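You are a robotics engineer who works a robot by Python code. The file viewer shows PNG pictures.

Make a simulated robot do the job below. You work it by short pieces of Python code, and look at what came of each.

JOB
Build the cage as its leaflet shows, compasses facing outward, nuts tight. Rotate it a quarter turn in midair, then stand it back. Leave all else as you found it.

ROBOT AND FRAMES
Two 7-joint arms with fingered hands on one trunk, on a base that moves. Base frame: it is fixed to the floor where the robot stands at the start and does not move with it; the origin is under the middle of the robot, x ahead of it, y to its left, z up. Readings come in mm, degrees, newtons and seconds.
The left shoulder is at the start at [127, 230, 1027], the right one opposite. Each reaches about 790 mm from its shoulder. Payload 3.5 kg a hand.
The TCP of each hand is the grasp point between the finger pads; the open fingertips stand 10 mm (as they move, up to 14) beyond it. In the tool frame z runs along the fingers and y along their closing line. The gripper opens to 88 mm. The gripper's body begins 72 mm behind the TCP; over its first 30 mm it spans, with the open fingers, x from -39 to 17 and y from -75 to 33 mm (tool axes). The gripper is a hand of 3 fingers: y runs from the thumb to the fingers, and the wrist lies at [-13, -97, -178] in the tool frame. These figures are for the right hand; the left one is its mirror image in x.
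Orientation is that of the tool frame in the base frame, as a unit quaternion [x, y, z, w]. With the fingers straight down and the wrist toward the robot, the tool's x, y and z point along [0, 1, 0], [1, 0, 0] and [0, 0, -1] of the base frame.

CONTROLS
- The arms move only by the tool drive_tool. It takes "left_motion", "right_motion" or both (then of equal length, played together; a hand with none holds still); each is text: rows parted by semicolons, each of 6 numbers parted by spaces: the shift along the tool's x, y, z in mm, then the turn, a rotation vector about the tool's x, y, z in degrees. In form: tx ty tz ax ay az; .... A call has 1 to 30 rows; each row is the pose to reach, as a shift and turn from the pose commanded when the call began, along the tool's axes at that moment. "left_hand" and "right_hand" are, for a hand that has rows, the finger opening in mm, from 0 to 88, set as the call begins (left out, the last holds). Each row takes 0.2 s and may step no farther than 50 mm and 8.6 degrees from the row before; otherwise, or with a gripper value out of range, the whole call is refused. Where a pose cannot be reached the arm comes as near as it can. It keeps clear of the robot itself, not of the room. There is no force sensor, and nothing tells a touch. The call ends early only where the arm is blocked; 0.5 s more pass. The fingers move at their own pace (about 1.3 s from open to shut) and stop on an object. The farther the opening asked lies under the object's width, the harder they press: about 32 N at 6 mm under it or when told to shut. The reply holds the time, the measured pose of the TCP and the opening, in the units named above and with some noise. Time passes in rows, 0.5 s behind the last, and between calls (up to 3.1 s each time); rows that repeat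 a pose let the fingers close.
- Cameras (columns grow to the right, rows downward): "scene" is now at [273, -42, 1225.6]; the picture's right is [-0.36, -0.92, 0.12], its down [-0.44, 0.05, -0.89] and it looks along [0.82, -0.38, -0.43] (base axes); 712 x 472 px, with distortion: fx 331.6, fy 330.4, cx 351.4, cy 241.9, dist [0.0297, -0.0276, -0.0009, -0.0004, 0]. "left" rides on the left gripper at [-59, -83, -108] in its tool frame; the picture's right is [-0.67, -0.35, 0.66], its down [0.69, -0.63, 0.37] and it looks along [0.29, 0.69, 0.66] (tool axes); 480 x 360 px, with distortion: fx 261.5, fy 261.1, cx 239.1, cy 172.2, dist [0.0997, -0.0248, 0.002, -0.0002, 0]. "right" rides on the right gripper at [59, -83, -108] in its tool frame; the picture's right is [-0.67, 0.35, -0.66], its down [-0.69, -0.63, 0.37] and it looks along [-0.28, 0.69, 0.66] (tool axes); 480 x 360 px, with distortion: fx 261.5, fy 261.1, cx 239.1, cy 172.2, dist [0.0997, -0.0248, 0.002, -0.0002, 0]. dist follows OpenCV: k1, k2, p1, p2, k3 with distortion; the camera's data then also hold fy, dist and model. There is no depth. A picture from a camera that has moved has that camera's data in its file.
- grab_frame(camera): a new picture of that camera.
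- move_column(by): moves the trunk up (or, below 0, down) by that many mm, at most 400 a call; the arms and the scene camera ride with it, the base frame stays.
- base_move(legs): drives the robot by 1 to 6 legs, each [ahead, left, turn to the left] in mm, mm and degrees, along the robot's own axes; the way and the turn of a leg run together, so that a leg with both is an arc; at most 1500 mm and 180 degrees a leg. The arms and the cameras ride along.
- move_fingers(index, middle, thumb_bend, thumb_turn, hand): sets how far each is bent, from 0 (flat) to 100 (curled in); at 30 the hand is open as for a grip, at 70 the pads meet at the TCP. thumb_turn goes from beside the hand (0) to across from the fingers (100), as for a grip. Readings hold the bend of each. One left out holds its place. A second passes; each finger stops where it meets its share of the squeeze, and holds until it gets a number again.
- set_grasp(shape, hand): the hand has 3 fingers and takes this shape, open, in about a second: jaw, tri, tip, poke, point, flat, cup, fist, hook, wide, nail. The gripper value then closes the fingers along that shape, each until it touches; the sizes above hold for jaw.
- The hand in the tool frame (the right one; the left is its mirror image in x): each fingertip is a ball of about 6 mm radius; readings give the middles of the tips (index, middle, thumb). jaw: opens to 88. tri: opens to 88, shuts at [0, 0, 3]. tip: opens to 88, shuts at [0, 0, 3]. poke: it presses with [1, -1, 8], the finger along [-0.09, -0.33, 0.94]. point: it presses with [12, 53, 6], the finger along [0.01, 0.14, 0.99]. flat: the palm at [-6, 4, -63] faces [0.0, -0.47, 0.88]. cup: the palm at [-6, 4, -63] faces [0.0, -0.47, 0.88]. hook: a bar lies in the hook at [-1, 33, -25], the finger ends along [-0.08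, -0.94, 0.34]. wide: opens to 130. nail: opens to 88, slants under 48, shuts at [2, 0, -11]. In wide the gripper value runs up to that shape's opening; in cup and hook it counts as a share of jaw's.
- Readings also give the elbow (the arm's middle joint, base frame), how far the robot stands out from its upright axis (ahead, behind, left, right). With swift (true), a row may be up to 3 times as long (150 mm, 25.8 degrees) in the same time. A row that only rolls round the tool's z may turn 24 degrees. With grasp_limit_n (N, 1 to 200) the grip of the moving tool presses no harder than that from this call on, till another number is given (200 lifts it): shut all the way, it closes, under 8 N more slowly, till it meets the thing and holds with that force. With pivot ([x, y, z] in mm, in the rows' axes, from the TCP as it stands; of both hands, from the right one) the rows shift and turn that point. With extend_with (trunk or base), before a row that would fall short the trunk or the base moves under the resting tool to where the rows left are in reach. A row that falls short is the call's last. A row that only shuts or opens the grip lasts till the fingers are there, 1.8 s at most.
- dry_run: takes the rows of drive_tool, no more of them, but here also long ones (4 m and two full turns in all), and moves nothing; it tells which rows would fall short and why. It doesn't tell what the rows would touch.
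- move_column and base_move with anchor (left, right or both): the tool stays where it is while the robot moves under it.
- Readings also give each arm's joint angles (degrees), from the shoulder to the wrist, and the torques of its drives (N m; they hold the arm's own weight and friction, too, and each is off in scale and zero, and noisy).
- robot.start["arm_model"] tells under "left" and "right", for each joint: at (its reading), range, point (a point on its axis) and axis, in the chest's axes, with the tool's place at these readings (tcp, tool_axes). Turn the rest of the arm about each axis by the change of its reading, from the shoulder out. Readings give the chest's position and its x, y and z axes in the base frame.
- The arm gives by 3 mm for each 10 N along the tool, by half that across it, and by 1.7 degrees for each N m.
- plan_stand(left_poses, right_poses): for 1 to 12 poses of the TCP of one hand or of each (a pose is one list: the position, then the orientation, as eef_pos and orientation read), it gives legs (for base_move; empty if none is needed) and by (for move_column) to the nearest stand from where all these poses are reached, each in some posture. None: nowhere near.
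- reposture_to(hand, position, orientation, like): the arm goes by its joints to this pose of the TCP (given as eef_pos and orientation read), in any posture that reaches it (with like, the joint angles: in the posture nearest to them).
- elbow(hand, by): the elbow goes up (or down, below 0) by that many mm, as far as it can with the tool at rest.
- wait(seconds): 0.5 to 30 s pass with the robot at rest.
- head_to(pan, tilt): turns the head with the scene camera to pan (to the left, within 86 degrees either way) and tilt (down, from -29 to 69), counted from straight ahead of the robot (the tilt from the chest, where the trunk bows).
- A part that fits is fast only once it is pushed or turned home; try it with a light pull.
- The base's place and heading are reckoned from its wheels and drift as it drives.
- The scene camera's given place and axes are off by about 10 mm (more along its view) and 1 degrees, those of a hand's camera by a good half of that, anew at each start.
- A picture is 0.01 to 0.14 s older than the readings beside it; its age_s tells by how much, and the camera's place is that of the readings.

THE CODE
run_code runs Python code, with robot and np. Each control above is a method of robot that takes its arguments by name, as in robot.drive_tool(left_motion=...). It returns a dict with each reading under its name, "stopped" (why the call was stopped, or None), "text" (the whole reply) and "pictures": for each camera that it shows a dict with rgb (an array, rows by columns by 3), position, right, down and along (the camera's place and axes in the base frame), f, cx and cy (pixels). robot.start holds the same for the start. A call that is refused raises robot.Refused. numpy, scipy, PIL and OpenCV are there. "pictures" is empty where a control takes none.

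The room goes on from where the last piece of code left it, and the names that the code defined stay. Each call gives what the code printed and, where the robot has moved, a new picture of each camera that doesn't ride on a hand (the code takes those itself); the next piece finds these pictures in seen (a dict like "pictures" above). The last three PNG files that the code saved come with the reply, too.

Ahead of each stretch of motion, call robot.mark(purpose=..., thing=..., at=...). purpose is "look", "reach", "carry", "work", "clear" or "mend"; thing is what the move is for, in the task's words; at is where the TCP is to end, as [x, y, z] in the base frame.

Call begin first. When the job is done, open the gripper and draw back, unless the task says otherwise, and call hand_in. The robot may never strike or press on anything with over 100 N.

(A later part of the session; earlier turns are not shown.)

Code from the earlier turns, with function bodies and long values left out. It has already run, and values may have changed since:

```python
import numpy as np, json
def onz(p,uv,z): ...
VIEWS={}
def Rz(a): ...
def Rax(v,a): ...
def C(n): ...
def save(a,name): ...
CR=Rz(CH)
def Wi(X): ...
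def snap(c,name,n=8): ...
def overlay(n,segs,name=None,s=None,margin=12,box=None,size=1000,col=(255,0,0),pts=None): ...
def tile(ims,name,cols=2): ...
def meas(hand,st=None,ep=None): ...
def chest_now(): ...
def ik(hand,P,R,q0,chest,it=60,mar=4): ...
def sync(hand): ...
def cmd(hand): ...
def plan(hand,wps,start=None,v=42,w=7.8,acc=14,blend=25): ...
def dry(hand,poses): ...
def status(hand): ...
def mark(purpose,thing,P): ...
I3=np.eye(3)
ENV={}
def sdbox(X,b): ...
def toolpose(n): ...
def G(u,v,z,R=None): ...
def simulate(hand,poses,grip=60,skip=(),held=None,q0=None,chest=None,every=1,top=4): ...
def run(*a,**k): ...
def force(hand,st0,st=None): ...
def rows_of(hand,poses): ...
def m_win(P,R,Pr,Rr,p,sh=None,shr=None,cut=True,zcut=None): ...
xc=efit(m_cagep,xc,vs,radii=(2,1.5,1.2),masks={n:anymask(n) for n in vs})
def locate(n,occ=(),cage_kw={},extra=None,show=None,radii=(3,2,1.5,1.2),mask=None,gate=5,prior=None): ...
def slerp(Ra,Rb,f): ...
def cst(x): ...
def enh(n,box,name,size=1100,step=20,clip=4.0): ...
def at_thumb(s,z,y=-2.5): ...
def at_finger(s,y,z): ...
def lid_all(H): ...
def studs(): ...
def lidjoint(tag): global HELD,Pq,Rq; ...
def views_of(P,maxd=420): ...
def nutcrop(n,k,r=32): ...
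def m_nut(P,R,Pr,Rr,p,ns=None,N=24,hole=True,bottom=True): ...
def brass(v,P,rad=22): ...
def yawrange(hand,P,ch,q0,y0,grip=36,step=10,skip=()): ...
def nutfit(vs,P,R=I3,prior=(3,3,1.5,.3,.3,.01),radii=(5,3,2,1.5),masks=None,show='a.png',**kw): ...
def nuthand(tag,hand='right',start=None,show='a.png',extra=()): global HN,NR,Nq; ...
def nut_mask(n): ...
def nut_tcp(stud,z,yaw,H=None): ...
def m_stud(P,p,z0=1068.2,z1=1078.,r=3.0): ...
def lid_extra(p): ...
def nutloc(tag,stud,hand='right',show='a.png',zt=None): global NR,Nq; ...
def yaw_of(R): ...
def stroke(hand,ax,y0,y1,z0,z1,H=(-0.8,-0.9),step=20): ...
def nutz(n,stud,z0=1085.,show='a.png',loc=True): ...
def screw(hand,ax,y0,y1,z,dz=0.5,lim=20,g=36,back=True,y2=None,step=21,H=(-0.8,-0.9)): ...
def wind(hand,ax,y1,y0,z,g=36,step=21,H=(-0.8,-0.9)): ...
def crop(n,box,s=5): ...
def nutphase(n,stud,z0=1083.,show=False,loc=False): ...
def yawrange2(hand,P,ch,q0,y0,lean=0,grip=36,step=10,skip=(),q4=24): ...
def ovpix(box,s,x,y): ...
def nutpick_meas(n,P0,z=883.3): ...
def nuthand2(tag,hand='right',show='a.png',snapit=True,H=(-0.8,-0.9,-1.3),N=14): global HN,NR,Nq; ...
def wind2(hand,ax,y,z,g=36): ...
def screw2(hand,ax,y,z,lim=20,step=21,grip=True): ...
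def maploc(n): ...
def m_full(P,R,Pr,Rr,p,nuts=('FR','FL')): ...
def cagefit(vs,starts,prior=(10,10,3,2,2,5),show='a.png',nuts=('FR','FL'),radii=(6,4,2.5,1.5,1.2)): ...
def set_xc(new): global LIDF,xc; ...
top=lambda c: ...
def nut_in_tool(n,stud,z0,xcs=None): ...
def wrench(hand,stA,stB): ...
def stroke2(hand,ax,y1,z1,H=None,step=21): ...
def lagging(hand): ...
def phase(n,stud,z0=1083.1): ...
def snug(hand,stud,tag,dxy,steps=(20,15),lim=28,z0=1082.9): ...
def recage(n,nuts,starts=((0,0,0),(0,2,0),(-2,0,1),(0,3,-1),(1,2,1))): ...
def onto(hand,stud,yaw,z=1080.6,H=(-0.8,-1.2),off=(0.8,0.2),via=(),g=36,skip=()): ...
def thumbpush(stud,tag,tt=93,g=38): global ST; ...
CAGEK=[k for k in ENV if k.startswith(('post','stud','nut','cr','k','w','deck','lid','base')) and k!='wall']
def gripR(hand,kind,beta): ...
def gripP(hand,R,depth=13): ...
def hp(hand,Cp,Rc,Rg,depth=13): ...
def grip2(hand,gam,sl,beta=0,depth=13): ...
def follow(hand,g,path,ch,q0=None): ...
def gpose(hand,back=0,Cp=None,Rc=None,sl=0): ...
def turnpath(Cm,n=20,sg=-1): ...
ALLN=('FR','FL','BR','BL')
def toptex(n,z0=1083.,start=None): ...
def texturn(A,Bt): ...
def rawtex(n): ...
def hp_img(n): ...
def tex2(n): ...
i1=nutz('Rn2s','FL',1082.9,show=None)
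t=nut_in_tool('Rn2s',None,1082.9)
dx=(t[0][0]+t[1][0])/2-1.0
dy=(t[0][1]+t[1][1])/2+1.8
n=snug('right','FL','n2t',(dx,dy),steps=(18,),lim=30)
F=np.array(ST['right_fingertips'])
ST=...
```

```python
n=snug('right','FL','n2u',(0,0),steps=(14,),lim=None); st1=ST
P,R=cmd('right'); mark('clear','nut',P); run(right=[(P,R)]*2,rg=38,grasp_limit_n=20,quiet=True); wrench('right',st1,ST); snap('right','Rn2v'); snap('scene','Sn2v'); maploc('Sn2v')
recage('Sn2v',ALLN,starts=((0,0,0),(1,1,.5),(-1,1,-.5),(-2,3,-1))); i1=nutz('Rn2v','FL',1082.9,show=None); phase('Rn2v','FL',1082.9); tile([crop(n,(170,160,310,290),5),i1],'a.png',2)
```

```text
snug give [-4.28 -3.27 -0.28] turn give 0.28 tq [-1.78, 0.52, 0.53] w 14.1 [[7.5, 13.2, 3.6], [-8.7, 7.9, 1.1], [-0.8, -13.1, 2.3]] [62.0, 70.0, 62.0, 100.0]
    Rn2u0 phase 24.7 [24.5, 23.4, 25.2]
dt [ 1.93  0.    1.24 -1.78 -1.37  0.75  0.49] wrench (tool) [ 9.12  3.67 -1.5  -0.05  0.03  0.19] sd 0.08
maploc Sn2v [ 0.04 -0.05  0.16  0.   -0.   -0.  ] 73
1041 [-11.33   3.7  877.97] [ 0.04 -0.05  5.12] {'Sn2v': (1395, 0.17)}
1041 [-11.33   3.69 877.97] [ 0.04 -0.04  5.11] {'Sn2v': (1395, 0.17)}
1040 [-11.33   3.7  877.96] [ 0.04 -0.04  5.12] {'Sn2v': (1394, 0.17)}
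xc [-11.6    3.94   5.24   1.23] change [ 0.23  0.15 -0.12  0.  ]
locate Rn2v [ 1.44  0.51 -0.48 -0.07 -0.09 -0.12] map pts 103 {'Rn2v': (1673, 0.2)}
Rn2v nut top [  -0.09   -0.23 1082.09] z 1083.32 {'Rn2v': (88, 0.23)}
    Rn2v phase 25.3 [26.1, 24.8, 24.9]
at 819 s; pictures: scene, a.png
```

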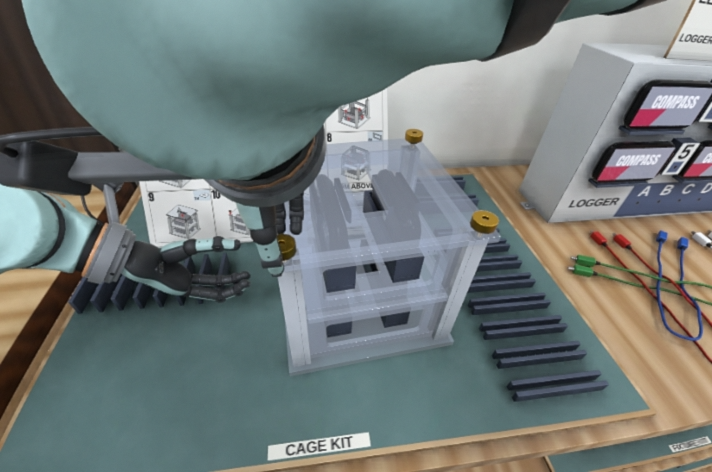

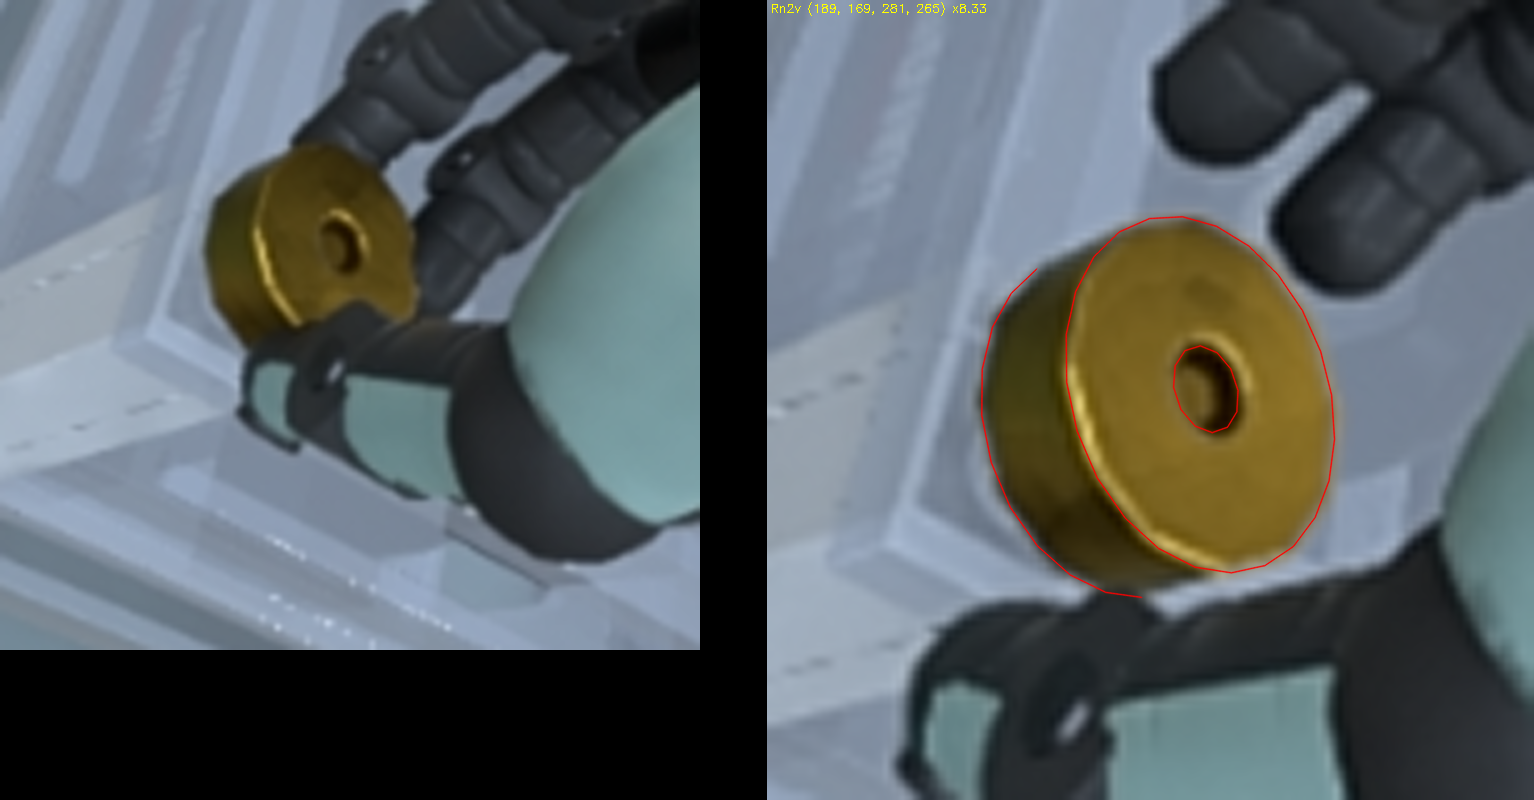

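```python
P,R=cmd('right'); mark('clear','nut',P+[0,0,80]); r=robot.move_column(by=80,anchor='left'); ST={k:v for k,v in r.items() if k!='pictures'}; print(r['stopped']); sync('right'); sync('left'); status('right'); status('left'); print(chest_now()[0])
PR,RRg=gpose('right',75); P,R=cmd('right')
for f,Pm_ in((.45,[-40,-170,1120.]),(.6,[-20,-200,1090.])):
    Rm_=slerp(R,RRg,f); pr=plan('right',[(np.array(Pm_),Rm_,42,70),(PR,RRg)],w=8.3); simulate('right',pr,grip=68); dry('right',pr)
    q=np.array(ST['right_joint angles']); Q=[]
    for Pp,Rp in pr: q=ik('right',Pp,Rp,q,chest_now(),it=10,mar=2)[0]; Q.append(q)
    print(np.round(Q[::3]).astype(int))
```

```text
None
right cmd [-116.92   90.54 1160.36] meas-cmd [-0.36 -0.5  -0.46] [-0.16 -0.01 -0.04]
left cmd [-26.31 161.08 969.62] meas-cmd [ 0.19  0.76 -0.92] [-0.09 -0.02  0.07]
t=820.8 right at [-117.33   90.08 1159.9 ] meas-cmd [-0.41 -0.46 -0.46] [-0.16  0.01 -0.04] grip 38.4 q [ 147.   38. -104.  108.  124.  -83.  128.] elbow [-288. -171. 1432.]
t=820.8 left at [-26.03 161.82 968.7 ] meas-cmd [ 0.28  0.73 -0.92] [-0.09 -0.01  0.07] grip 50.0 q [ 64.  64. -66.  97. 139. -50. 131.] elbow [-269.  520. 1130.]
[-530.64   69.49 1173.7 ]
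sim 17 rows, ik err 0.0 q [ 61.  61. -57.  67. 162. -91. 116.] elbow [-272. -380. 1115.] [(28, 'idx0', 'racks', 16), (30, 'thumb1', 'lid', 11), (33, 'mid0', 'racks', 15), (34, 'mid1', 'lid', 5)]
dry right 17 every row is in reach
[[ 145   41 -105  109  123  -82  127]
 [ 136   60 -107  111  126  -78  118]
 [ 125   76 -108  101  140  -78  102]
 [ 112   76 -109   88  157  -78   95]
 [  77   70  -71   77  158  -88  110]
 [  62   62  -59   68  162  -90  115]]
sim 16 rows, ik err 0.0 q [ 61.  61. -57.  67. 162. -91. 116.] elbow [-272. -380. 1114.] [(18, 'mid1', 'lid', 5), (19, 'idx1', 'lid', 6), (28, 'idx0', 'racks', 15), (28, 'mid1', 'wR2', 5)]
dry right 16 every row is in reach
[[ 145   41 -105  109  123  -82  127]
 [ 134   59 -107  110  127  -77  119]
 [ 121   74 -107   99  142  -76  103]
 [  98   76  -92   81  158  -87   99]
 [  73   68  -69   72  162  -90  110]
 [  61   61  -57   67  162  -91  116]]
at 821 s; pictures: scene
```

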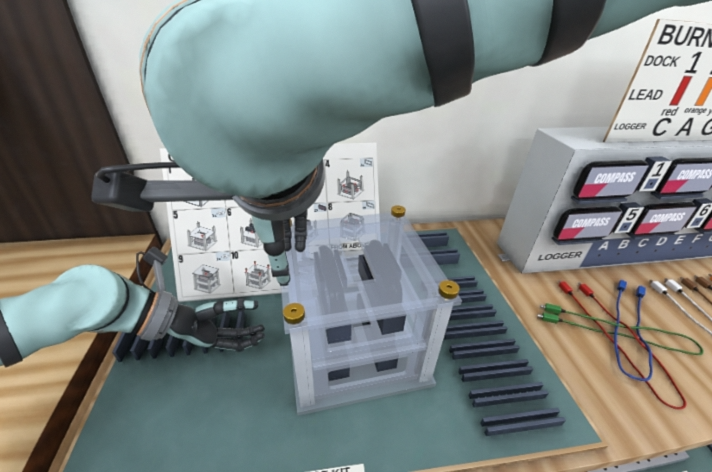

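```python
GR={'right':grip2('right',-5,0),'left':grip2('left',0,0)}
def gpose(hand,back=0,Cp=None,Rc=None):
    g=GR[hand]; Cp=G(0,0,967.9) if Cp is None else Cp; Rc=Rz(xc[2]) if Rc is None else Rc
    R=Rc@g[1]; return Cp+Rc@g[0]-R[:,2]*back,R
PR,RRg=gpose('right',60); Rm_=slerp(R,RRg,.45); pr=plan('right',[(np.array([-40,-180,1115.]),Rm_,42,70),(PR,RRg)],w=8.3); simulate('right',pr,grip=68); assert dry('right',pr)
mark('reach','cage',PR); run(right=pr,rg=68,grasp_limit_n=200)
snap('right','Rg1'); snap('left','Lg1'); snap('scene','Sg1')
def m_sides(p,Cp=None,Rc=None,side='R'):
    Cp=G(0,0,967.9) if Cp is None else Cp; Rc=Rz(xc[2]) if Rc is None else Rc; S=[]; s=-1 if side=='R' else 1
    for dz in(920.5-967.9,1015.3-967.9):
        P=Cp+Rc@[0,s*94.1,dz]; R=Rc@Rz(90); S+=m_win(P,R,P,R,p)
    return S
ims=[]
for n,sd in(('Rg1','R'),('Lg1','L')):
    locate(n,[],extra=lambda p:lid_extra(p)[:-8]+m_sides(p,side=sd)); p=C(n); print(toolpose(n)[0]-cmd('right' if sd=='R' else 'left')[0]); ims.append(overlay(n,m_full(*G(0,0,877.1,I3),*G(0,0,877.1,I3),p,nuts=ALLN)+m_sides(p,side=sd),box=(0,0,480,360),size=880))
tile(ims,'a.png',2)
```

```text
sim 17 rows, ik err 0.0 q [ 62.  66. -63.  76. 161. -77. 115.] elbow [-283. -394. 1130.] [(23, 'thumb1', 'lid', 12), (28, 'mid0', 'racks', 16), (32, 'mid1', 'lid', 5), (33, 'thumb1', 'wR2', 16)]
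dry right 17 every row is in reach
t=825.3 right at [  -3.24 -136.35  970.5 ] meas-cmd [-0.43  0.36  1.37] [-0.08  0.    0.12] grip 68.1 q [ 66.  68. -69.  78. 164. -74. 112.] elbow [-280. -399. 1145.]
locate Rg1 [ 0.27 -0.58 -0.03 -0.22 -0.02 -0.15] map pts 0 {'Rg1': (1394, 0.21)}
[ 1.36 -0.23 -0.58]
locate Lg1 [-0.36 -0.21  1.51 -0.09  0.35 -0.06] map pts 3 {'Lg1': (1447, 0.25)}
[-0.41 -1.78 -2.45]
at 825 s; pictures: scene, a.png
```

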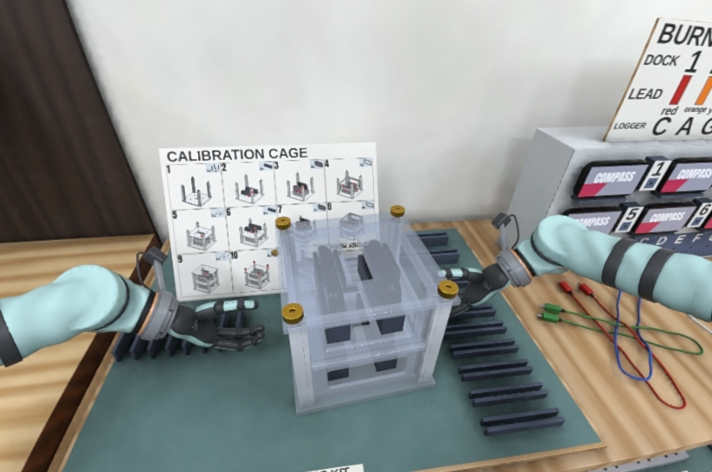

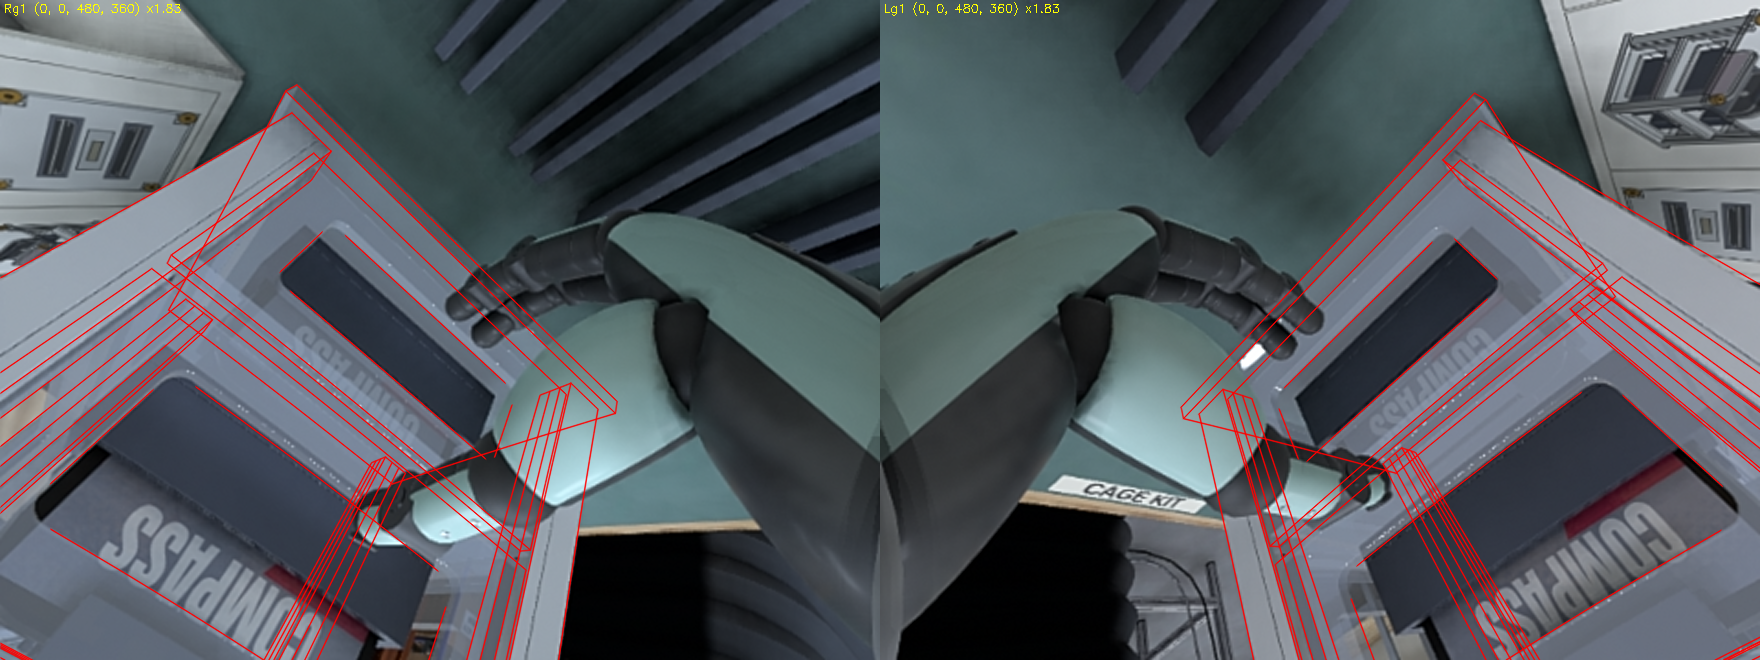

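```python
info=[]
for n,v in VIEWS.items():
    try:
        p=C(n); d=np.array(p['along'])@CR; info.append((n,v.get('ep'),np.round(Wi(p['position'])),round(np.degrees(np.arctan2(d[1],d[0]))),round(np.degrees(np.arcsin(d[2])))))
    except Exception as e: pass
back=[i for i in info if (abs(i[3])>60 and i[4]>-50)]
print(len(back)); print([(i[0],i[1],i[3],i[4]) for i in back]); print([(i[0],i[3],i[4]) for i in info if i[0][0]=='S'][:8])
tile([crop('S0',(0,0,712,472),1.2),crop('Lg1',(0,0,480,360),1.6),crop('Rg1',(0,0,480,360),1.6),crop('S1',(0,0,712,472),1.2)],'a.png',2)
```

```text
118
[('L4', 1, -86, -42), ('L5', 1, -86, -42), ('L6', 1, -68, -42), ('L7', 1, -65, -42), ('L8', 1, -65, -42), ('Lt', 1, -65, -42), ('L9', 1, -68, -43), ('L10', 1, -68, -42), ('L11', 1, -68, -42), ('L12', 1, -68, -42), ('L13', 1, -66, -42), ('L14', 1, -68, -42), ('L15', 1, -71, -43), ('L16', 1, -72, -44), ('L17', 1, -72, -44), ('L18', 1, -72, -48), ('L19', 1, -71, -43), ('L20', 1, -71, -42), ('L21', 1, 108, -44), ('L22', 1, -72, -44), ('L23', 1, -72, -41), ('R39', 1, 70, -47), ('R40_0', 1, 72, -48), ('R40_1', 1, 71, -48), ('R40_2', 1, 71, -48), ('R41_in', 1, 72, -48), ('R42', 1, 72, -48), ('R51', 1, 71, -46), ('R52', 1, 75, -48), ('R53_in', 1, 75, -48), ('R54', 1, 75, -48), ('R66', 1, 85, -48), ('R67', 1, 85, -48), ('R68', 1, 88, -44), ('R69', 1, 89, -43), ('R70', 1, 89, -43), ('R71', 1, 89, -43), ('R72', 1, 88, -43), ('R73', 1, 87, -47), ('Rd4', 2, 77, -38), ('Rd5', 2, 73, -38), ('Rd6', 2, 73, -38), ('Lk2', 2, -72, -44), ('Lk2b', 2, -72, -44), ('Lk2c', 2, -72, -44), ('Lk2d', 2, -75, -41), ('Lk2e', 2, -69, -41), ('Lk2f', 2, -74, -41), ('Lk2g', 2, -71, -42), ('Lk2h', 2, -71, -42), ('Lk3', 2, 108, -44), ('Lk3b', 2, 108, -44), ('Lk3c', 2, 98, -44), ('Lk3d', 2, -77, -43), ('Lk3e', 2, -81, -42), ('Rw2c',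 2, 64, -45), ('Rw2d', 2, 62, -46), ('Rw2e_in', 2, 62, -47), ('Rw2f', 2, 62, -47), ('Rn1', 2, 67, -42), ('Rn2', 2, 67, -42), ('Rn3', 2, 67, -42), ('Rn4', 2, 67, -42), ('Rn5', 2, 97, -42), ('Rn6', 2, 98, -42), ('Rn7', 2, 98, -42), ('Rchk', 2, 98, -42), ('Rn1e', 2, 98, -42), ('Rn1g', 2, -83, -41), ('Rn1h', 2, 102, -42), ('Rn1i', 2, 102, -42), ('Rn1j0', 2, 102, -42), ('Rn1j1', 2, 102, -42), ('Rn1j2', 2, 102, -42), ('Rn1k0', 2, 102, -42), ('Rn1k1', 2, 102, -42), ('Rn1k2', 2, 102, -42), ('Rn1l', 2, -82, -42), ('Rn2d', 2, 100, -41), ('Rn2e', 2, 100, -42), ('Rn2f', 2, 103, -41), ('Rn2g0', 2, 103, -42), ('Rn2g1', 2, 103, -41), ('Rn2g2', 2, 103, -42), ('Rn2g3', 2, 103, -41), ('Rn2g4', 2, 103, -41), ('Rn2g5', 2, 102, -42), ('Rn2g6', 2, 103, -41), ('Rn2h3', 2, -74, -42), ('Rn3d', 2, 63, -42), ('Rn3e', 2, 63, -42), ('Rn3e2', 2, -102, -42), ('Rn3f', 2, 66, -41), ('Rn3g0', 2, 66, -41), ('Rn3g1', 2, 66, -42), ('Rn3g2', 2, 66, -41), ('Rn3g3', 2, 65, -41), ('Rn3g4', 2, 65, -42), ('Rn3g5', 2, 66, -41), ('Rn3g6', 2, 65, -42), ('Rn3h2', 2, -63, -42), ('Rn3h3', 2, -106, -42), ('Rn3j2', 2, -82, -42), ('Ln4d', 2, 89, -42), ('Ln4e', 2, 89, -41), ('Ln4e2', 2, -69, -42), ('Ln4f', 2, 91, -42), ('Ln4g0', 2, 91, -41), ('Ln4g1', 2, 92, -42), ('Ln4g2', 2, 91, -42), ('Ln4g3', 2, 91, -42), ('Ln4g4', 2, 91, -42), ('Ln4g5', 2, 91, -42), ('Ln4g6', 2, 92, -42), ('Ln4g7', 2, 91, -42), ('Ln4h', 2, -69, -41), ('Rg1', 2, 114, -43), ('Lg1', 2, -108, -43)]
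[('S0', -31, -26), ('S1', 4, -39), ('S2', -19, -55), ('S3', 1, -43), ('S4', 17, -41), ('S5', 17, -41), ('S6', 17, -41), ('S7', 17, -41)]
at 825 s; pictures: a.png
```

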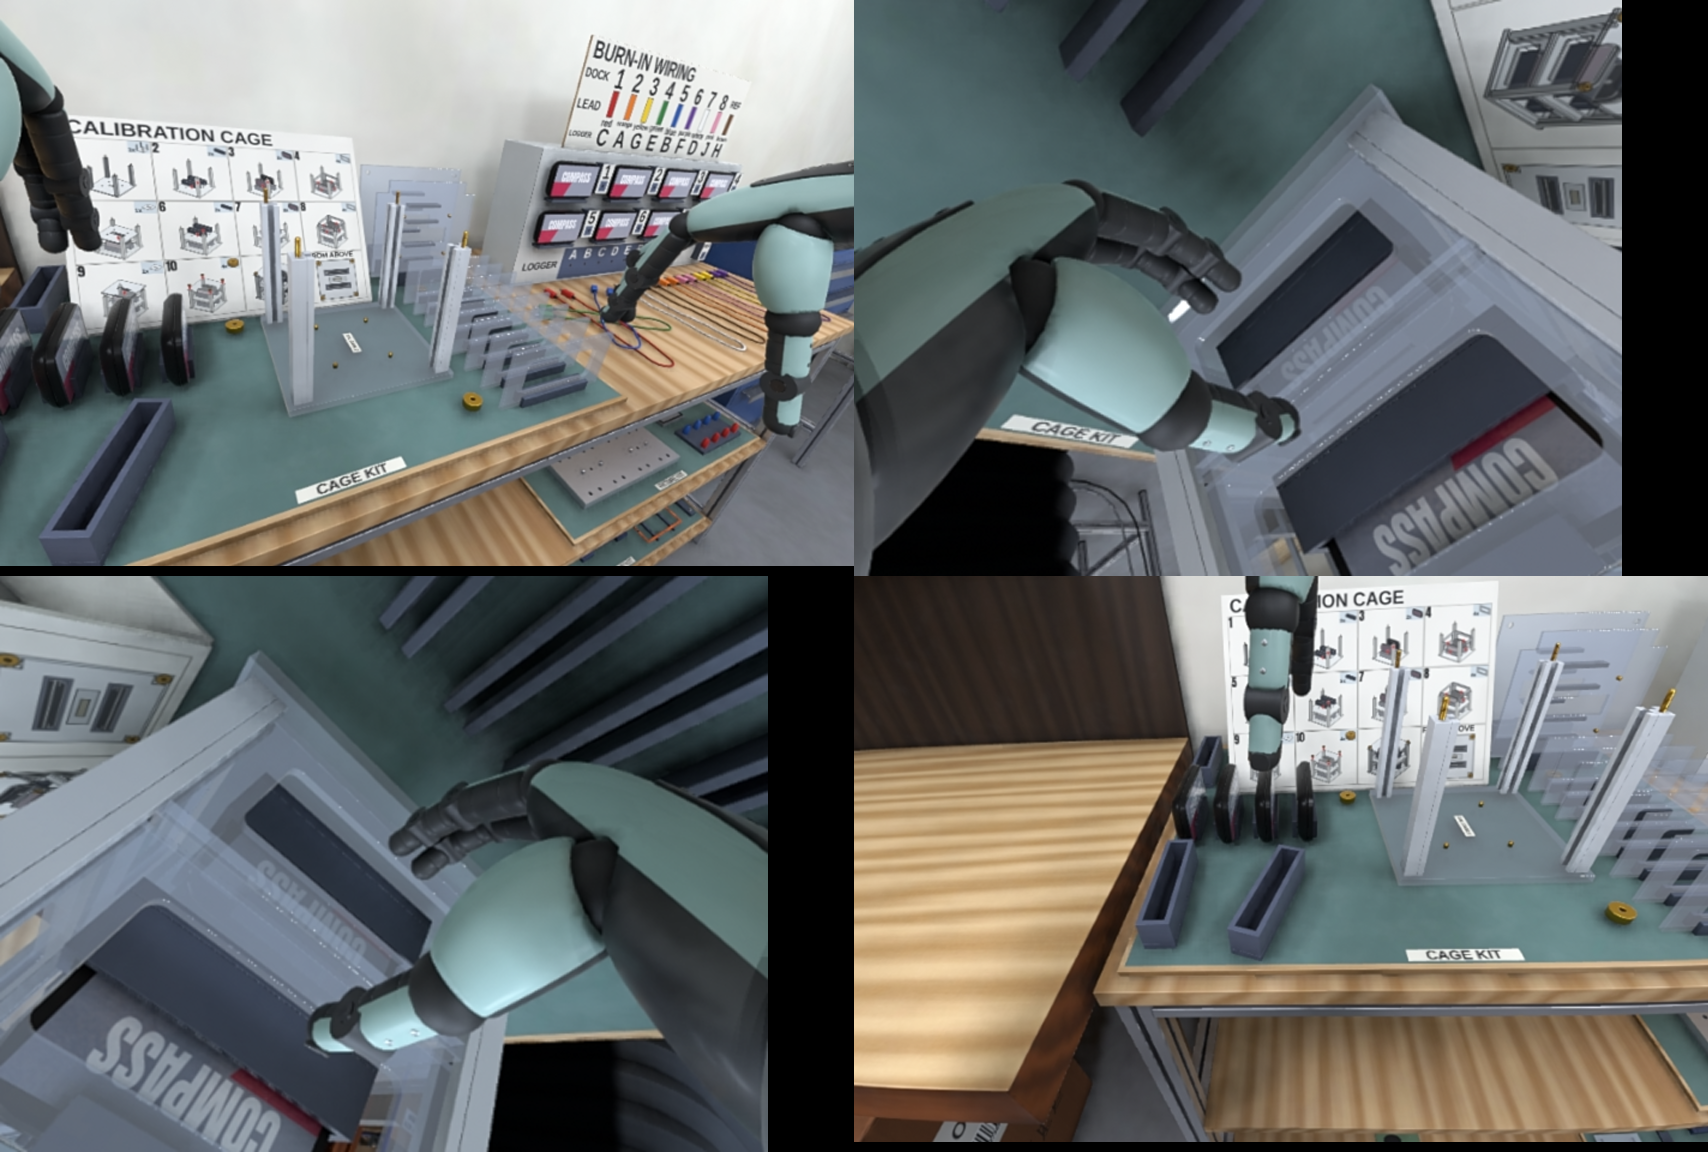

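```python
print(np.round(Wi(onz(C('Lg1'),np.array([160.,310]),0.))),np.round(Wi(onz(C('Lg1'),np.array([150.,350]),0.))))
CM=np.array([-20,10,1100.])
def cagepath(wps,start,**k): return plan('right',wps,start=start,**k)
def both(path): return {h:[gpose(h,0,Cp,Rc) for Cp,Rc in path] for h in('left','right')}
C0=(G(0,0,967.9),Rz(xc[2]))
path=[C0]+cagepath([(C0[0]+[0,0,25],C0[1],10,10),(CM,I3,30,20),(CM,Rax([0,1,0],-93)),(CM,I3,42,0)],C0,w=6); pp=both(path)
for h in pp:
    simulate(h,pp[h],grip=47,skip=CAGEK+['nutBL','nutBR','nutFL']); dry(h,pp[h]); q=np.array(ST[h+'_joint angles']); Q=[]
    for Pp,Rp in pp[h]: q=ik(h,Pp,Rp,q,chest_now(),it=10,mar=2)[0]; Q.append(q)
    print(np.round(Q[::4]).astype(int))
idx=np.round(np.linspace(0,len(path)-1,30)).astype(int); print(robot.dry_run(left_motion=rows_of('left',[pp['left'][i] for i in idx]),right_motion=rows_of('right',[pp['right'][i] for i in idx]))['text'])
```

```text
[-1731. -1405.     0.] [-2390. -1845.     0.]
sim 40 rows, ik err 0.0 q [ 87.  60. -73.  94. 149. -57. 142.] elbow [-228.  479. 1206.] [(54, 'idx0', 'table', 0), (62, 'palm', 'stand', 0), (120, 'upper', 'desk', 22), (137, 'idx0', 'leaflet', 0)]
dry left 30 every row is in reach
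[[ 71  53 -71  94 131 -44 139]
 [ 76  56 -70  96 135 -49 143]
 [ 82  60 -66  98 138 -54 143]
 [ 78  64 -66 108 112 -36 136]
 [ 72  64 -64 113  72 -22 144]
 [ 55  57 -50 114  41 -18 140]
 [ 54  56 -49 114  38 -17 139]
 [ 71  64 -64 114  66 -20 146]
 [ 83  65 -74 109 112 -28 133]
 [ 86  62 -72  99 139 -48 137]]
sim 40 rows, ik err 0.0 q [ 81.  75. -71.  96. 159. -63. 134.] elbow [-288. -403. 1212.] [(54, 'idx0', 'table', 0), (57, 'palm', 'racks', 0), (88, 'idx0', 'racks', 3), (104, 'elb', 'table', 22)]
dry right 30 every row is in reach
[[ 68  63 -71  81 158 -66 116]
 [ 73  68 -71  88 158 -65 123]
 [ 78  76 -68 100 153 -56 128]
 [ 69  79 -63 108 138 -35 109]
 [ 57  78 -53 113 128 -17  86]
 [ 37  65 -31 111 124 -15  57]
 [ 35  62 -28 111 123 -17  54]
 [ 54  77 -51 113 127 -16  83]
 [ 69  80 -62 109 137 -33 106]
 [ 78  77 -68 101 152 -54 126]]
every row is in reach
left fingertips at the last pose, as now bent (base frame): [[741.0, -72.0, 1070.0], [727.0, -73.0, 1069.0], [734.0, -72.0, 1132.0]]
right fingertips at the last pose, as now bent (base frame): [[761.0, -226.0, 1060.0], [746.0, -227.0, 1060.0], [754.0, -227.0, 1141.0]]
at 825 s; pictures: scene
```

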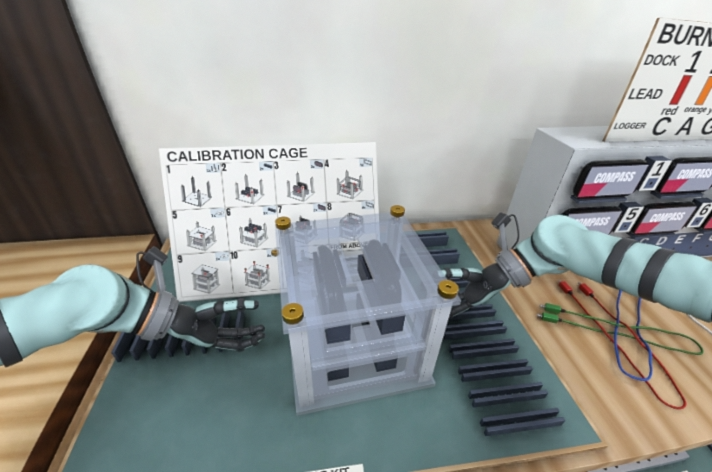

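```python
for Cm in([-20,10,1100],[10,10,1100],[10,40,1100],[-20,50,1100],[10,40,1130],[10,25,1085]):
    path=[C0]+cagepath([(C0[0]+[0,0,25],C0[1],10,10),(np.array(Cm,float),I3,30,0),(np.array(Cm,float),Rax([0,1,0],-93))],C0,w=4.5); pp=both(path); o=[]
    for h in pp:
        q=np.array(ST[h+'_joint angles']); Q=[]
        for Pp,Rp in pp[h]: q=ik(h,Pp,Rp,q,chest_now(),it=10,mar=2)[0]; Q.append(q)
        Q=np.array(Q); o.append((h,'j6',round(abs(Q[:,5]).min()),'step',round(abs(np.diff(Q,axis=0)).max(),1),'j5max',round(Q[:,4].max()),'j4',round(Q[:,3].max())))
    pts=np.array([[a*111,b*111,z] for a in(-1,1) for b in(-1,1) for z in(-100,114)])
    print(Cm,o,'leaflet',round(min(sdbox(pts@Rc.T+Cp,ENV['leaflet']).min() for Cp,Rc in path[8:])),'low',round(min((pts@Rc.T+Cp)[:,2].min() for Cp,Rc in path[-20:])))
GR={'right':grip2('right',-5,0,depth=14),'left':grip2('left',0,0,depth=14)}
TL=gpose('left'); TR=gpose('right'); TL=(TL[0]+[0,1,1.3],TL[1]); TR=(TR[0]+[-.7,0,0],TR[1])
pl=plan('left',[(TL[0]-TL[1][:,2]*45,TL[1],10,10),(TL[0],TL[1],14)]); pr=plan('right',[(TR[0],TR[1],10)])
print(len(pl),len(pr)); simulate('left',pl,grip=68,skip=('wL','wL2')); simulate('right',pr,grip=68,skip=('wR','wR2'))
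mark('reach','cage',TR[0]); run(left=pl,right=pr,lg=68,grasp_limit_n=200)
snap('right','Rg2'); snap('left','Lg2'); ims=[]
for n,sd in(('Rg2','R'),('Lg2','L')):
    locate(n,[],extra=lambda p:lid_extra(p)[:-8]+m_sides(p,side=sd)); p=C(n); h='right' if sd=='R' else 'left'; print(toolpose(n)[0]-gpose(h)[0],ST[h+'_fingertips']); ims.append(overlay(n,m_sides(p,side=sd),box=(90,90,390,340),size=880))
tile(ims,'a.png',2)
```

```text
[-20, 10, 1100] [('left', 'j6', 11, 'step', np.float64(8.2), 'j5max', 145, 'j4', 114), ('right', 'j6', 13, 'step', np.float64(5.7), 'j5max', 159, 'j4', 113)] leaflet 87 low 951
[10, 10, 1100] [('left', 'j6', 7, 'step', np.float64(7.6), 'j5max', 148, 'j4', 107), ('right', 'j6', 18, 'step', np.float64(5.8), 'j5max', 160, 'j4', 105)] leaflet 61 low 951
[10, 40, 1100] [('left', 'j6', 1, 'step', np.float64(6.3), 'j5max', 151, 'j4', 107), ('right', 'j6', 12, 'step', np.float64(6.9), 'j5max', 159, 'j4', 107)] leaflet 61 low 951
[-20, 50, 1100] [('left', 'j6', 5, 'step', np.float64(7.7), 'j5max', 150, 'j4', 115), ('right', 'j6', 1, 'step', np.float64(5.6), 'j5max', 159, 'j4', 115)] leaflet 87 low 951
[10, 40, 1130] [('left', 'j6', 5, 'step', np.float64(6.3), 'j5max', 153, 'j4', 108), ('right', 'j6', 12, 'step', np.float64(6.7), 'j5max', 159, 'j4', 108)] leaflet 76 low 981
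[10, 25, 1085] [('left', 'j6', 3, 'step', np.float64(7.0), 'j5max', 148, 'j4', 107), ('right', 'j6', 16, 'step', np.float64(6.2), 'j5max', 159, 'j4', 105)] leaflet 53 low 936
7 7
sim 7 rows, ik err 0.0 q [ 71.  53. -72.  94. 131. -44. 139.] elbow [-231.  475. 1122.] [(15, 'thumb1', 'cr4', 6), (19, 'idx1', 'cr2', 6), (21, 'idx1', 'k2', 6), (21, 'thumb1', 'k4', 6)]
sim 7 rows, ik err 0.0 q [ 67.  63. -69.  82. 156. -66. 117.] elbow [-265. -380. 1133.] [(11, 'thumb1', 'cr3', 6), (17, 'mid1', 'cr1', 6), (17, 'thumb1', 'k3', 6), (18, 'mid1', 'k1', 6)]
t=827.7 left at [-18.56  83.99 970.9 ] meas-cmd [ 0.36 -0.71  0.47] [ 0.16 -0.    0.17] grip 69.0 q [ 71.  54. -72.  95. 130. -43. 140.] elbow [-233.  478. 1125.]
t=827.7 right at [ -1.65 -74.61 969.1 ] meas-cmd [ 2.12  1.1  -0.03] [-0.08  0.    0.12] grip 68.1 q [ 61.  61. -59.  83. 150. -70. 123.] elbow [-272. -380. 1114.]
locate Rg2 [-0.09 -1.12 -1.62 -0.14 -0.41 -0.08] map pts 0 {'Rg2': (1374, 0.2)}
[ 2.1  -1.67  0.88] [[6.9, 40.1, 2.9], [-8.0, 40.6, 2.4], [0.3, -40.7, 3.6]]
locate Lg2 [-0.53  0.44  1.36 -0.02  0.09 -0.03] map pts 0 {'Lg2': (1446, 0.2)}
[0.88 1.89 1.09] [[-7.0, 38.3, 4.2], [6.8, 39.7, 3.1], [0.1, -41.7, 2.1]]
at 828 s; pictures: scene, a.png
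```

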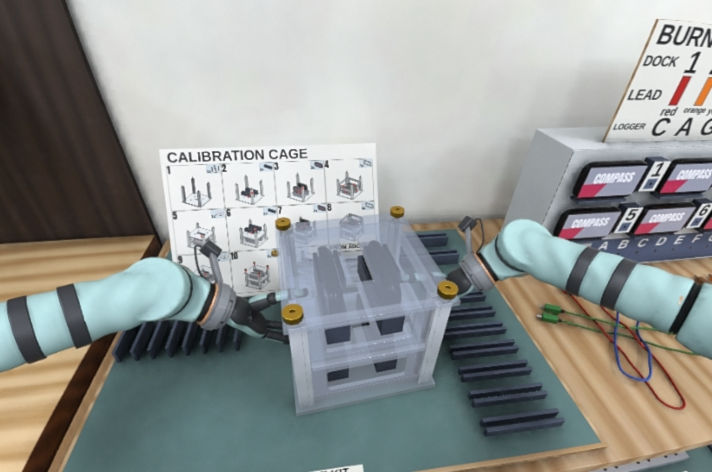

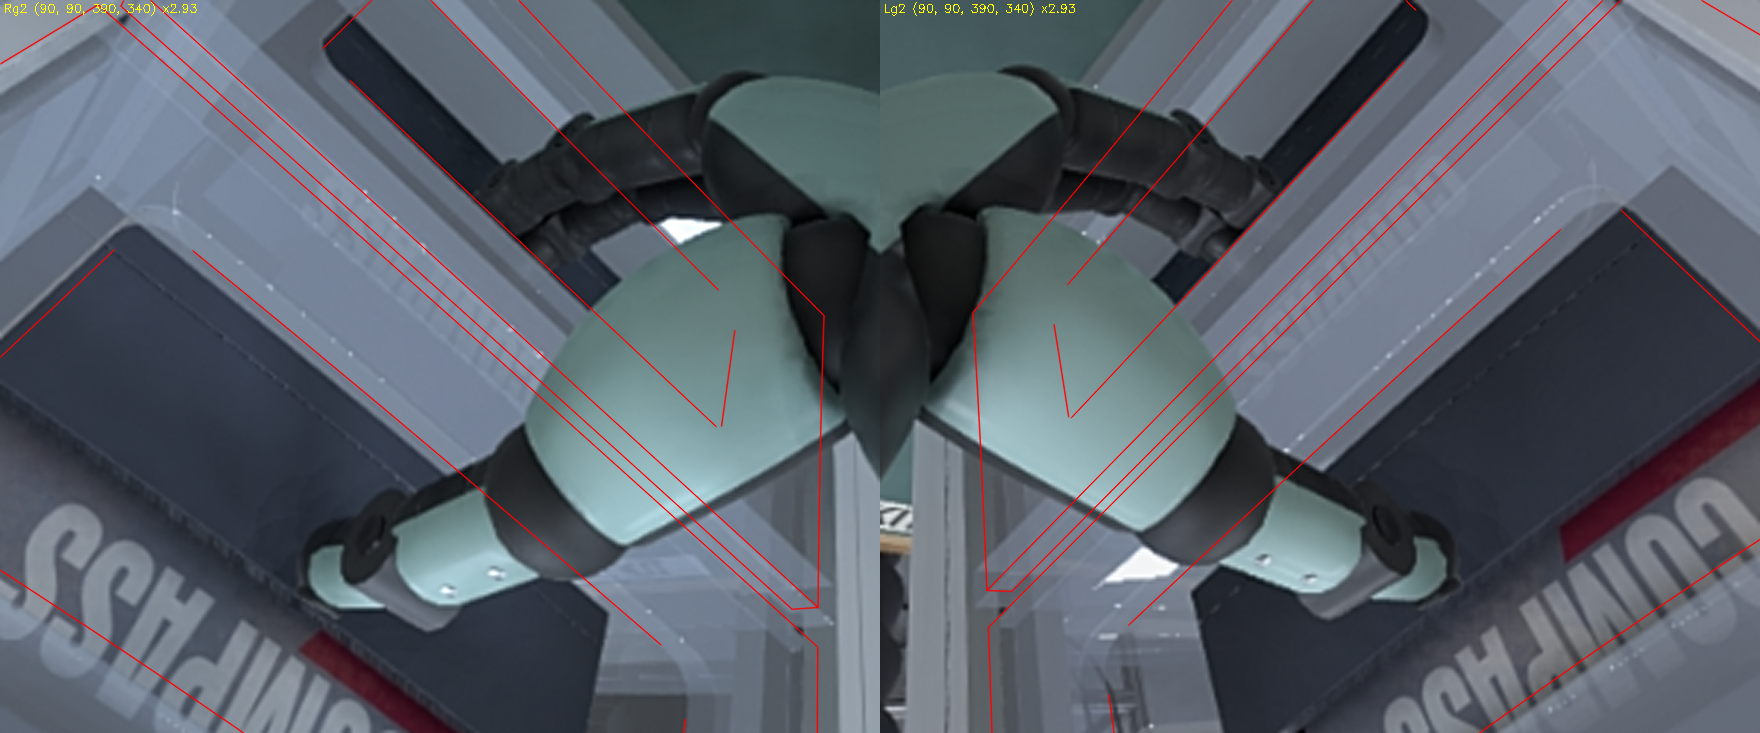

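```python
C0=(G(0,0,967.9),Rz(xc[2])); T={}
for h in('left','right'):
    P,R=cmd(h); P=P+R[:,2]*3.5-[0.8 if h=='right' else 0,0,0.5]; T[h]=(P,R); GR[h]=(C0[1].T@(P-C0[0]),C0[1].T@R)
mark('reach','cage',T['right'][0]); run(left=[T['left']]*2,right=[T['right']]*2,quiet=True); run(left=[T['left']]*5,right=[T['right']]*5,lg=0,rg=0,grasp_limit_n=200)
print(ST['left_fingertips'],ST['right_fingertips']); st0=ST
CC_=C0
def cage_go(wps,purpose='carry',check=True,**k):
    global CC_
    path=cagepath(wps,CC_,**k); pp=both(path)
    if check: assert dry('left',pp['left']) and dry('right',pp['right'])
    mark(purpose,'cage',pp['right'][-1][0]); run(left=pp['left'],right=pp['right']); CC_=path[-1]; print('tips',ST['left_fingertips'],ST['right_fingertips'])
ok=all(35<ST[h+'_gripper_width']<52 for h in('left','right')); print(ok)
if ok:
    cage_go([(C0[0]+[0,0,18],C0[1],5)],check=False); print('F',force('left',st0),force('right',st0))
    snap('scene','Sg3'); snap('right','Rg3'); snap('left','Lg3'); maploc('Sg3'); P0,R0=G(0,0,877.1,I3)
    cg=cagefit(['Sg3'],[(P0+[0,0,d],R0) for d in(6,10,14)],nuts=ALLN,prior=(10,10,10,3,3,3)); tile([crop(n,(90,90,390,340),2.9) for n in('Rg3','Lg3')],'b.png',2)
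```

```text
t=834.2 left at [-19.79  77.9  971.5 ] meas-cmd [-1.19 -3.33  1.57] [0.01 0.49 0.  ] grip 25.3 q [ 71.  53. -72.  95. 130. -43. 141.] elbow [-228.  472. 1126.]
t=834.2 right at [ -6.05 -68.45 970.  ] meas-cmd [-1.47  3.77  1.37] [-0.48  0.19  0.12] grip 23.0 q [ 62.  61. -60.  84. 149. -69. 124.] elbow [-273. -381. 1118.]
[[-7.0, 16.9, 1.1], [6.9, 10.6, 1.2], [0.4, -15.7, 0.5]] [[8.8, 14.7, 1.4], [-7.3, 7.1, 0.9], [1.1, -17.2, 0.6]]
False
at 834 s; pictures: scene
```

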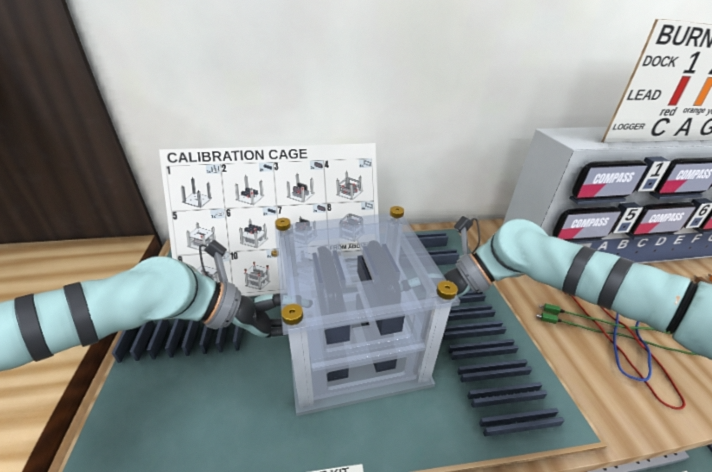

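```python
snap('scene','Sg3'); snap('right','Rg3'); snap('left','Lg3'); maploc('Sg3'); P0,R0=G(0,0,877.1,I3)
cg=cagefit(['Sg3'],[(P0,R0)],nuts=ALLN,prior=(10,10,10,3,3,3),show=None); print(P0,xc[2]); tile([crop(n,(90,90,390,340),2.9) for n in('Rg3','Lg3')],'b.png',2); save(crop('Sg3',(200,190,520,430),5),'a.png'); print(ST['left_bend'],ST['right_bend'])
```

```text
maploc Sg3 [ 0.07  0.02  0.18 -0.01  0.02  0.  ] 217
968 [-11.38   3.78 877.73] [-0.09 -0.23  5.16] {'Sg3': (1317, 0.18)}
[-11.6    3.94 878.33] 5.240626388718934
[62.0, 69.0, 57.0, 100.0] [63.0, 70.0, 58.0, 100.0]
at 837 s; pictures: b.png, a.png
```

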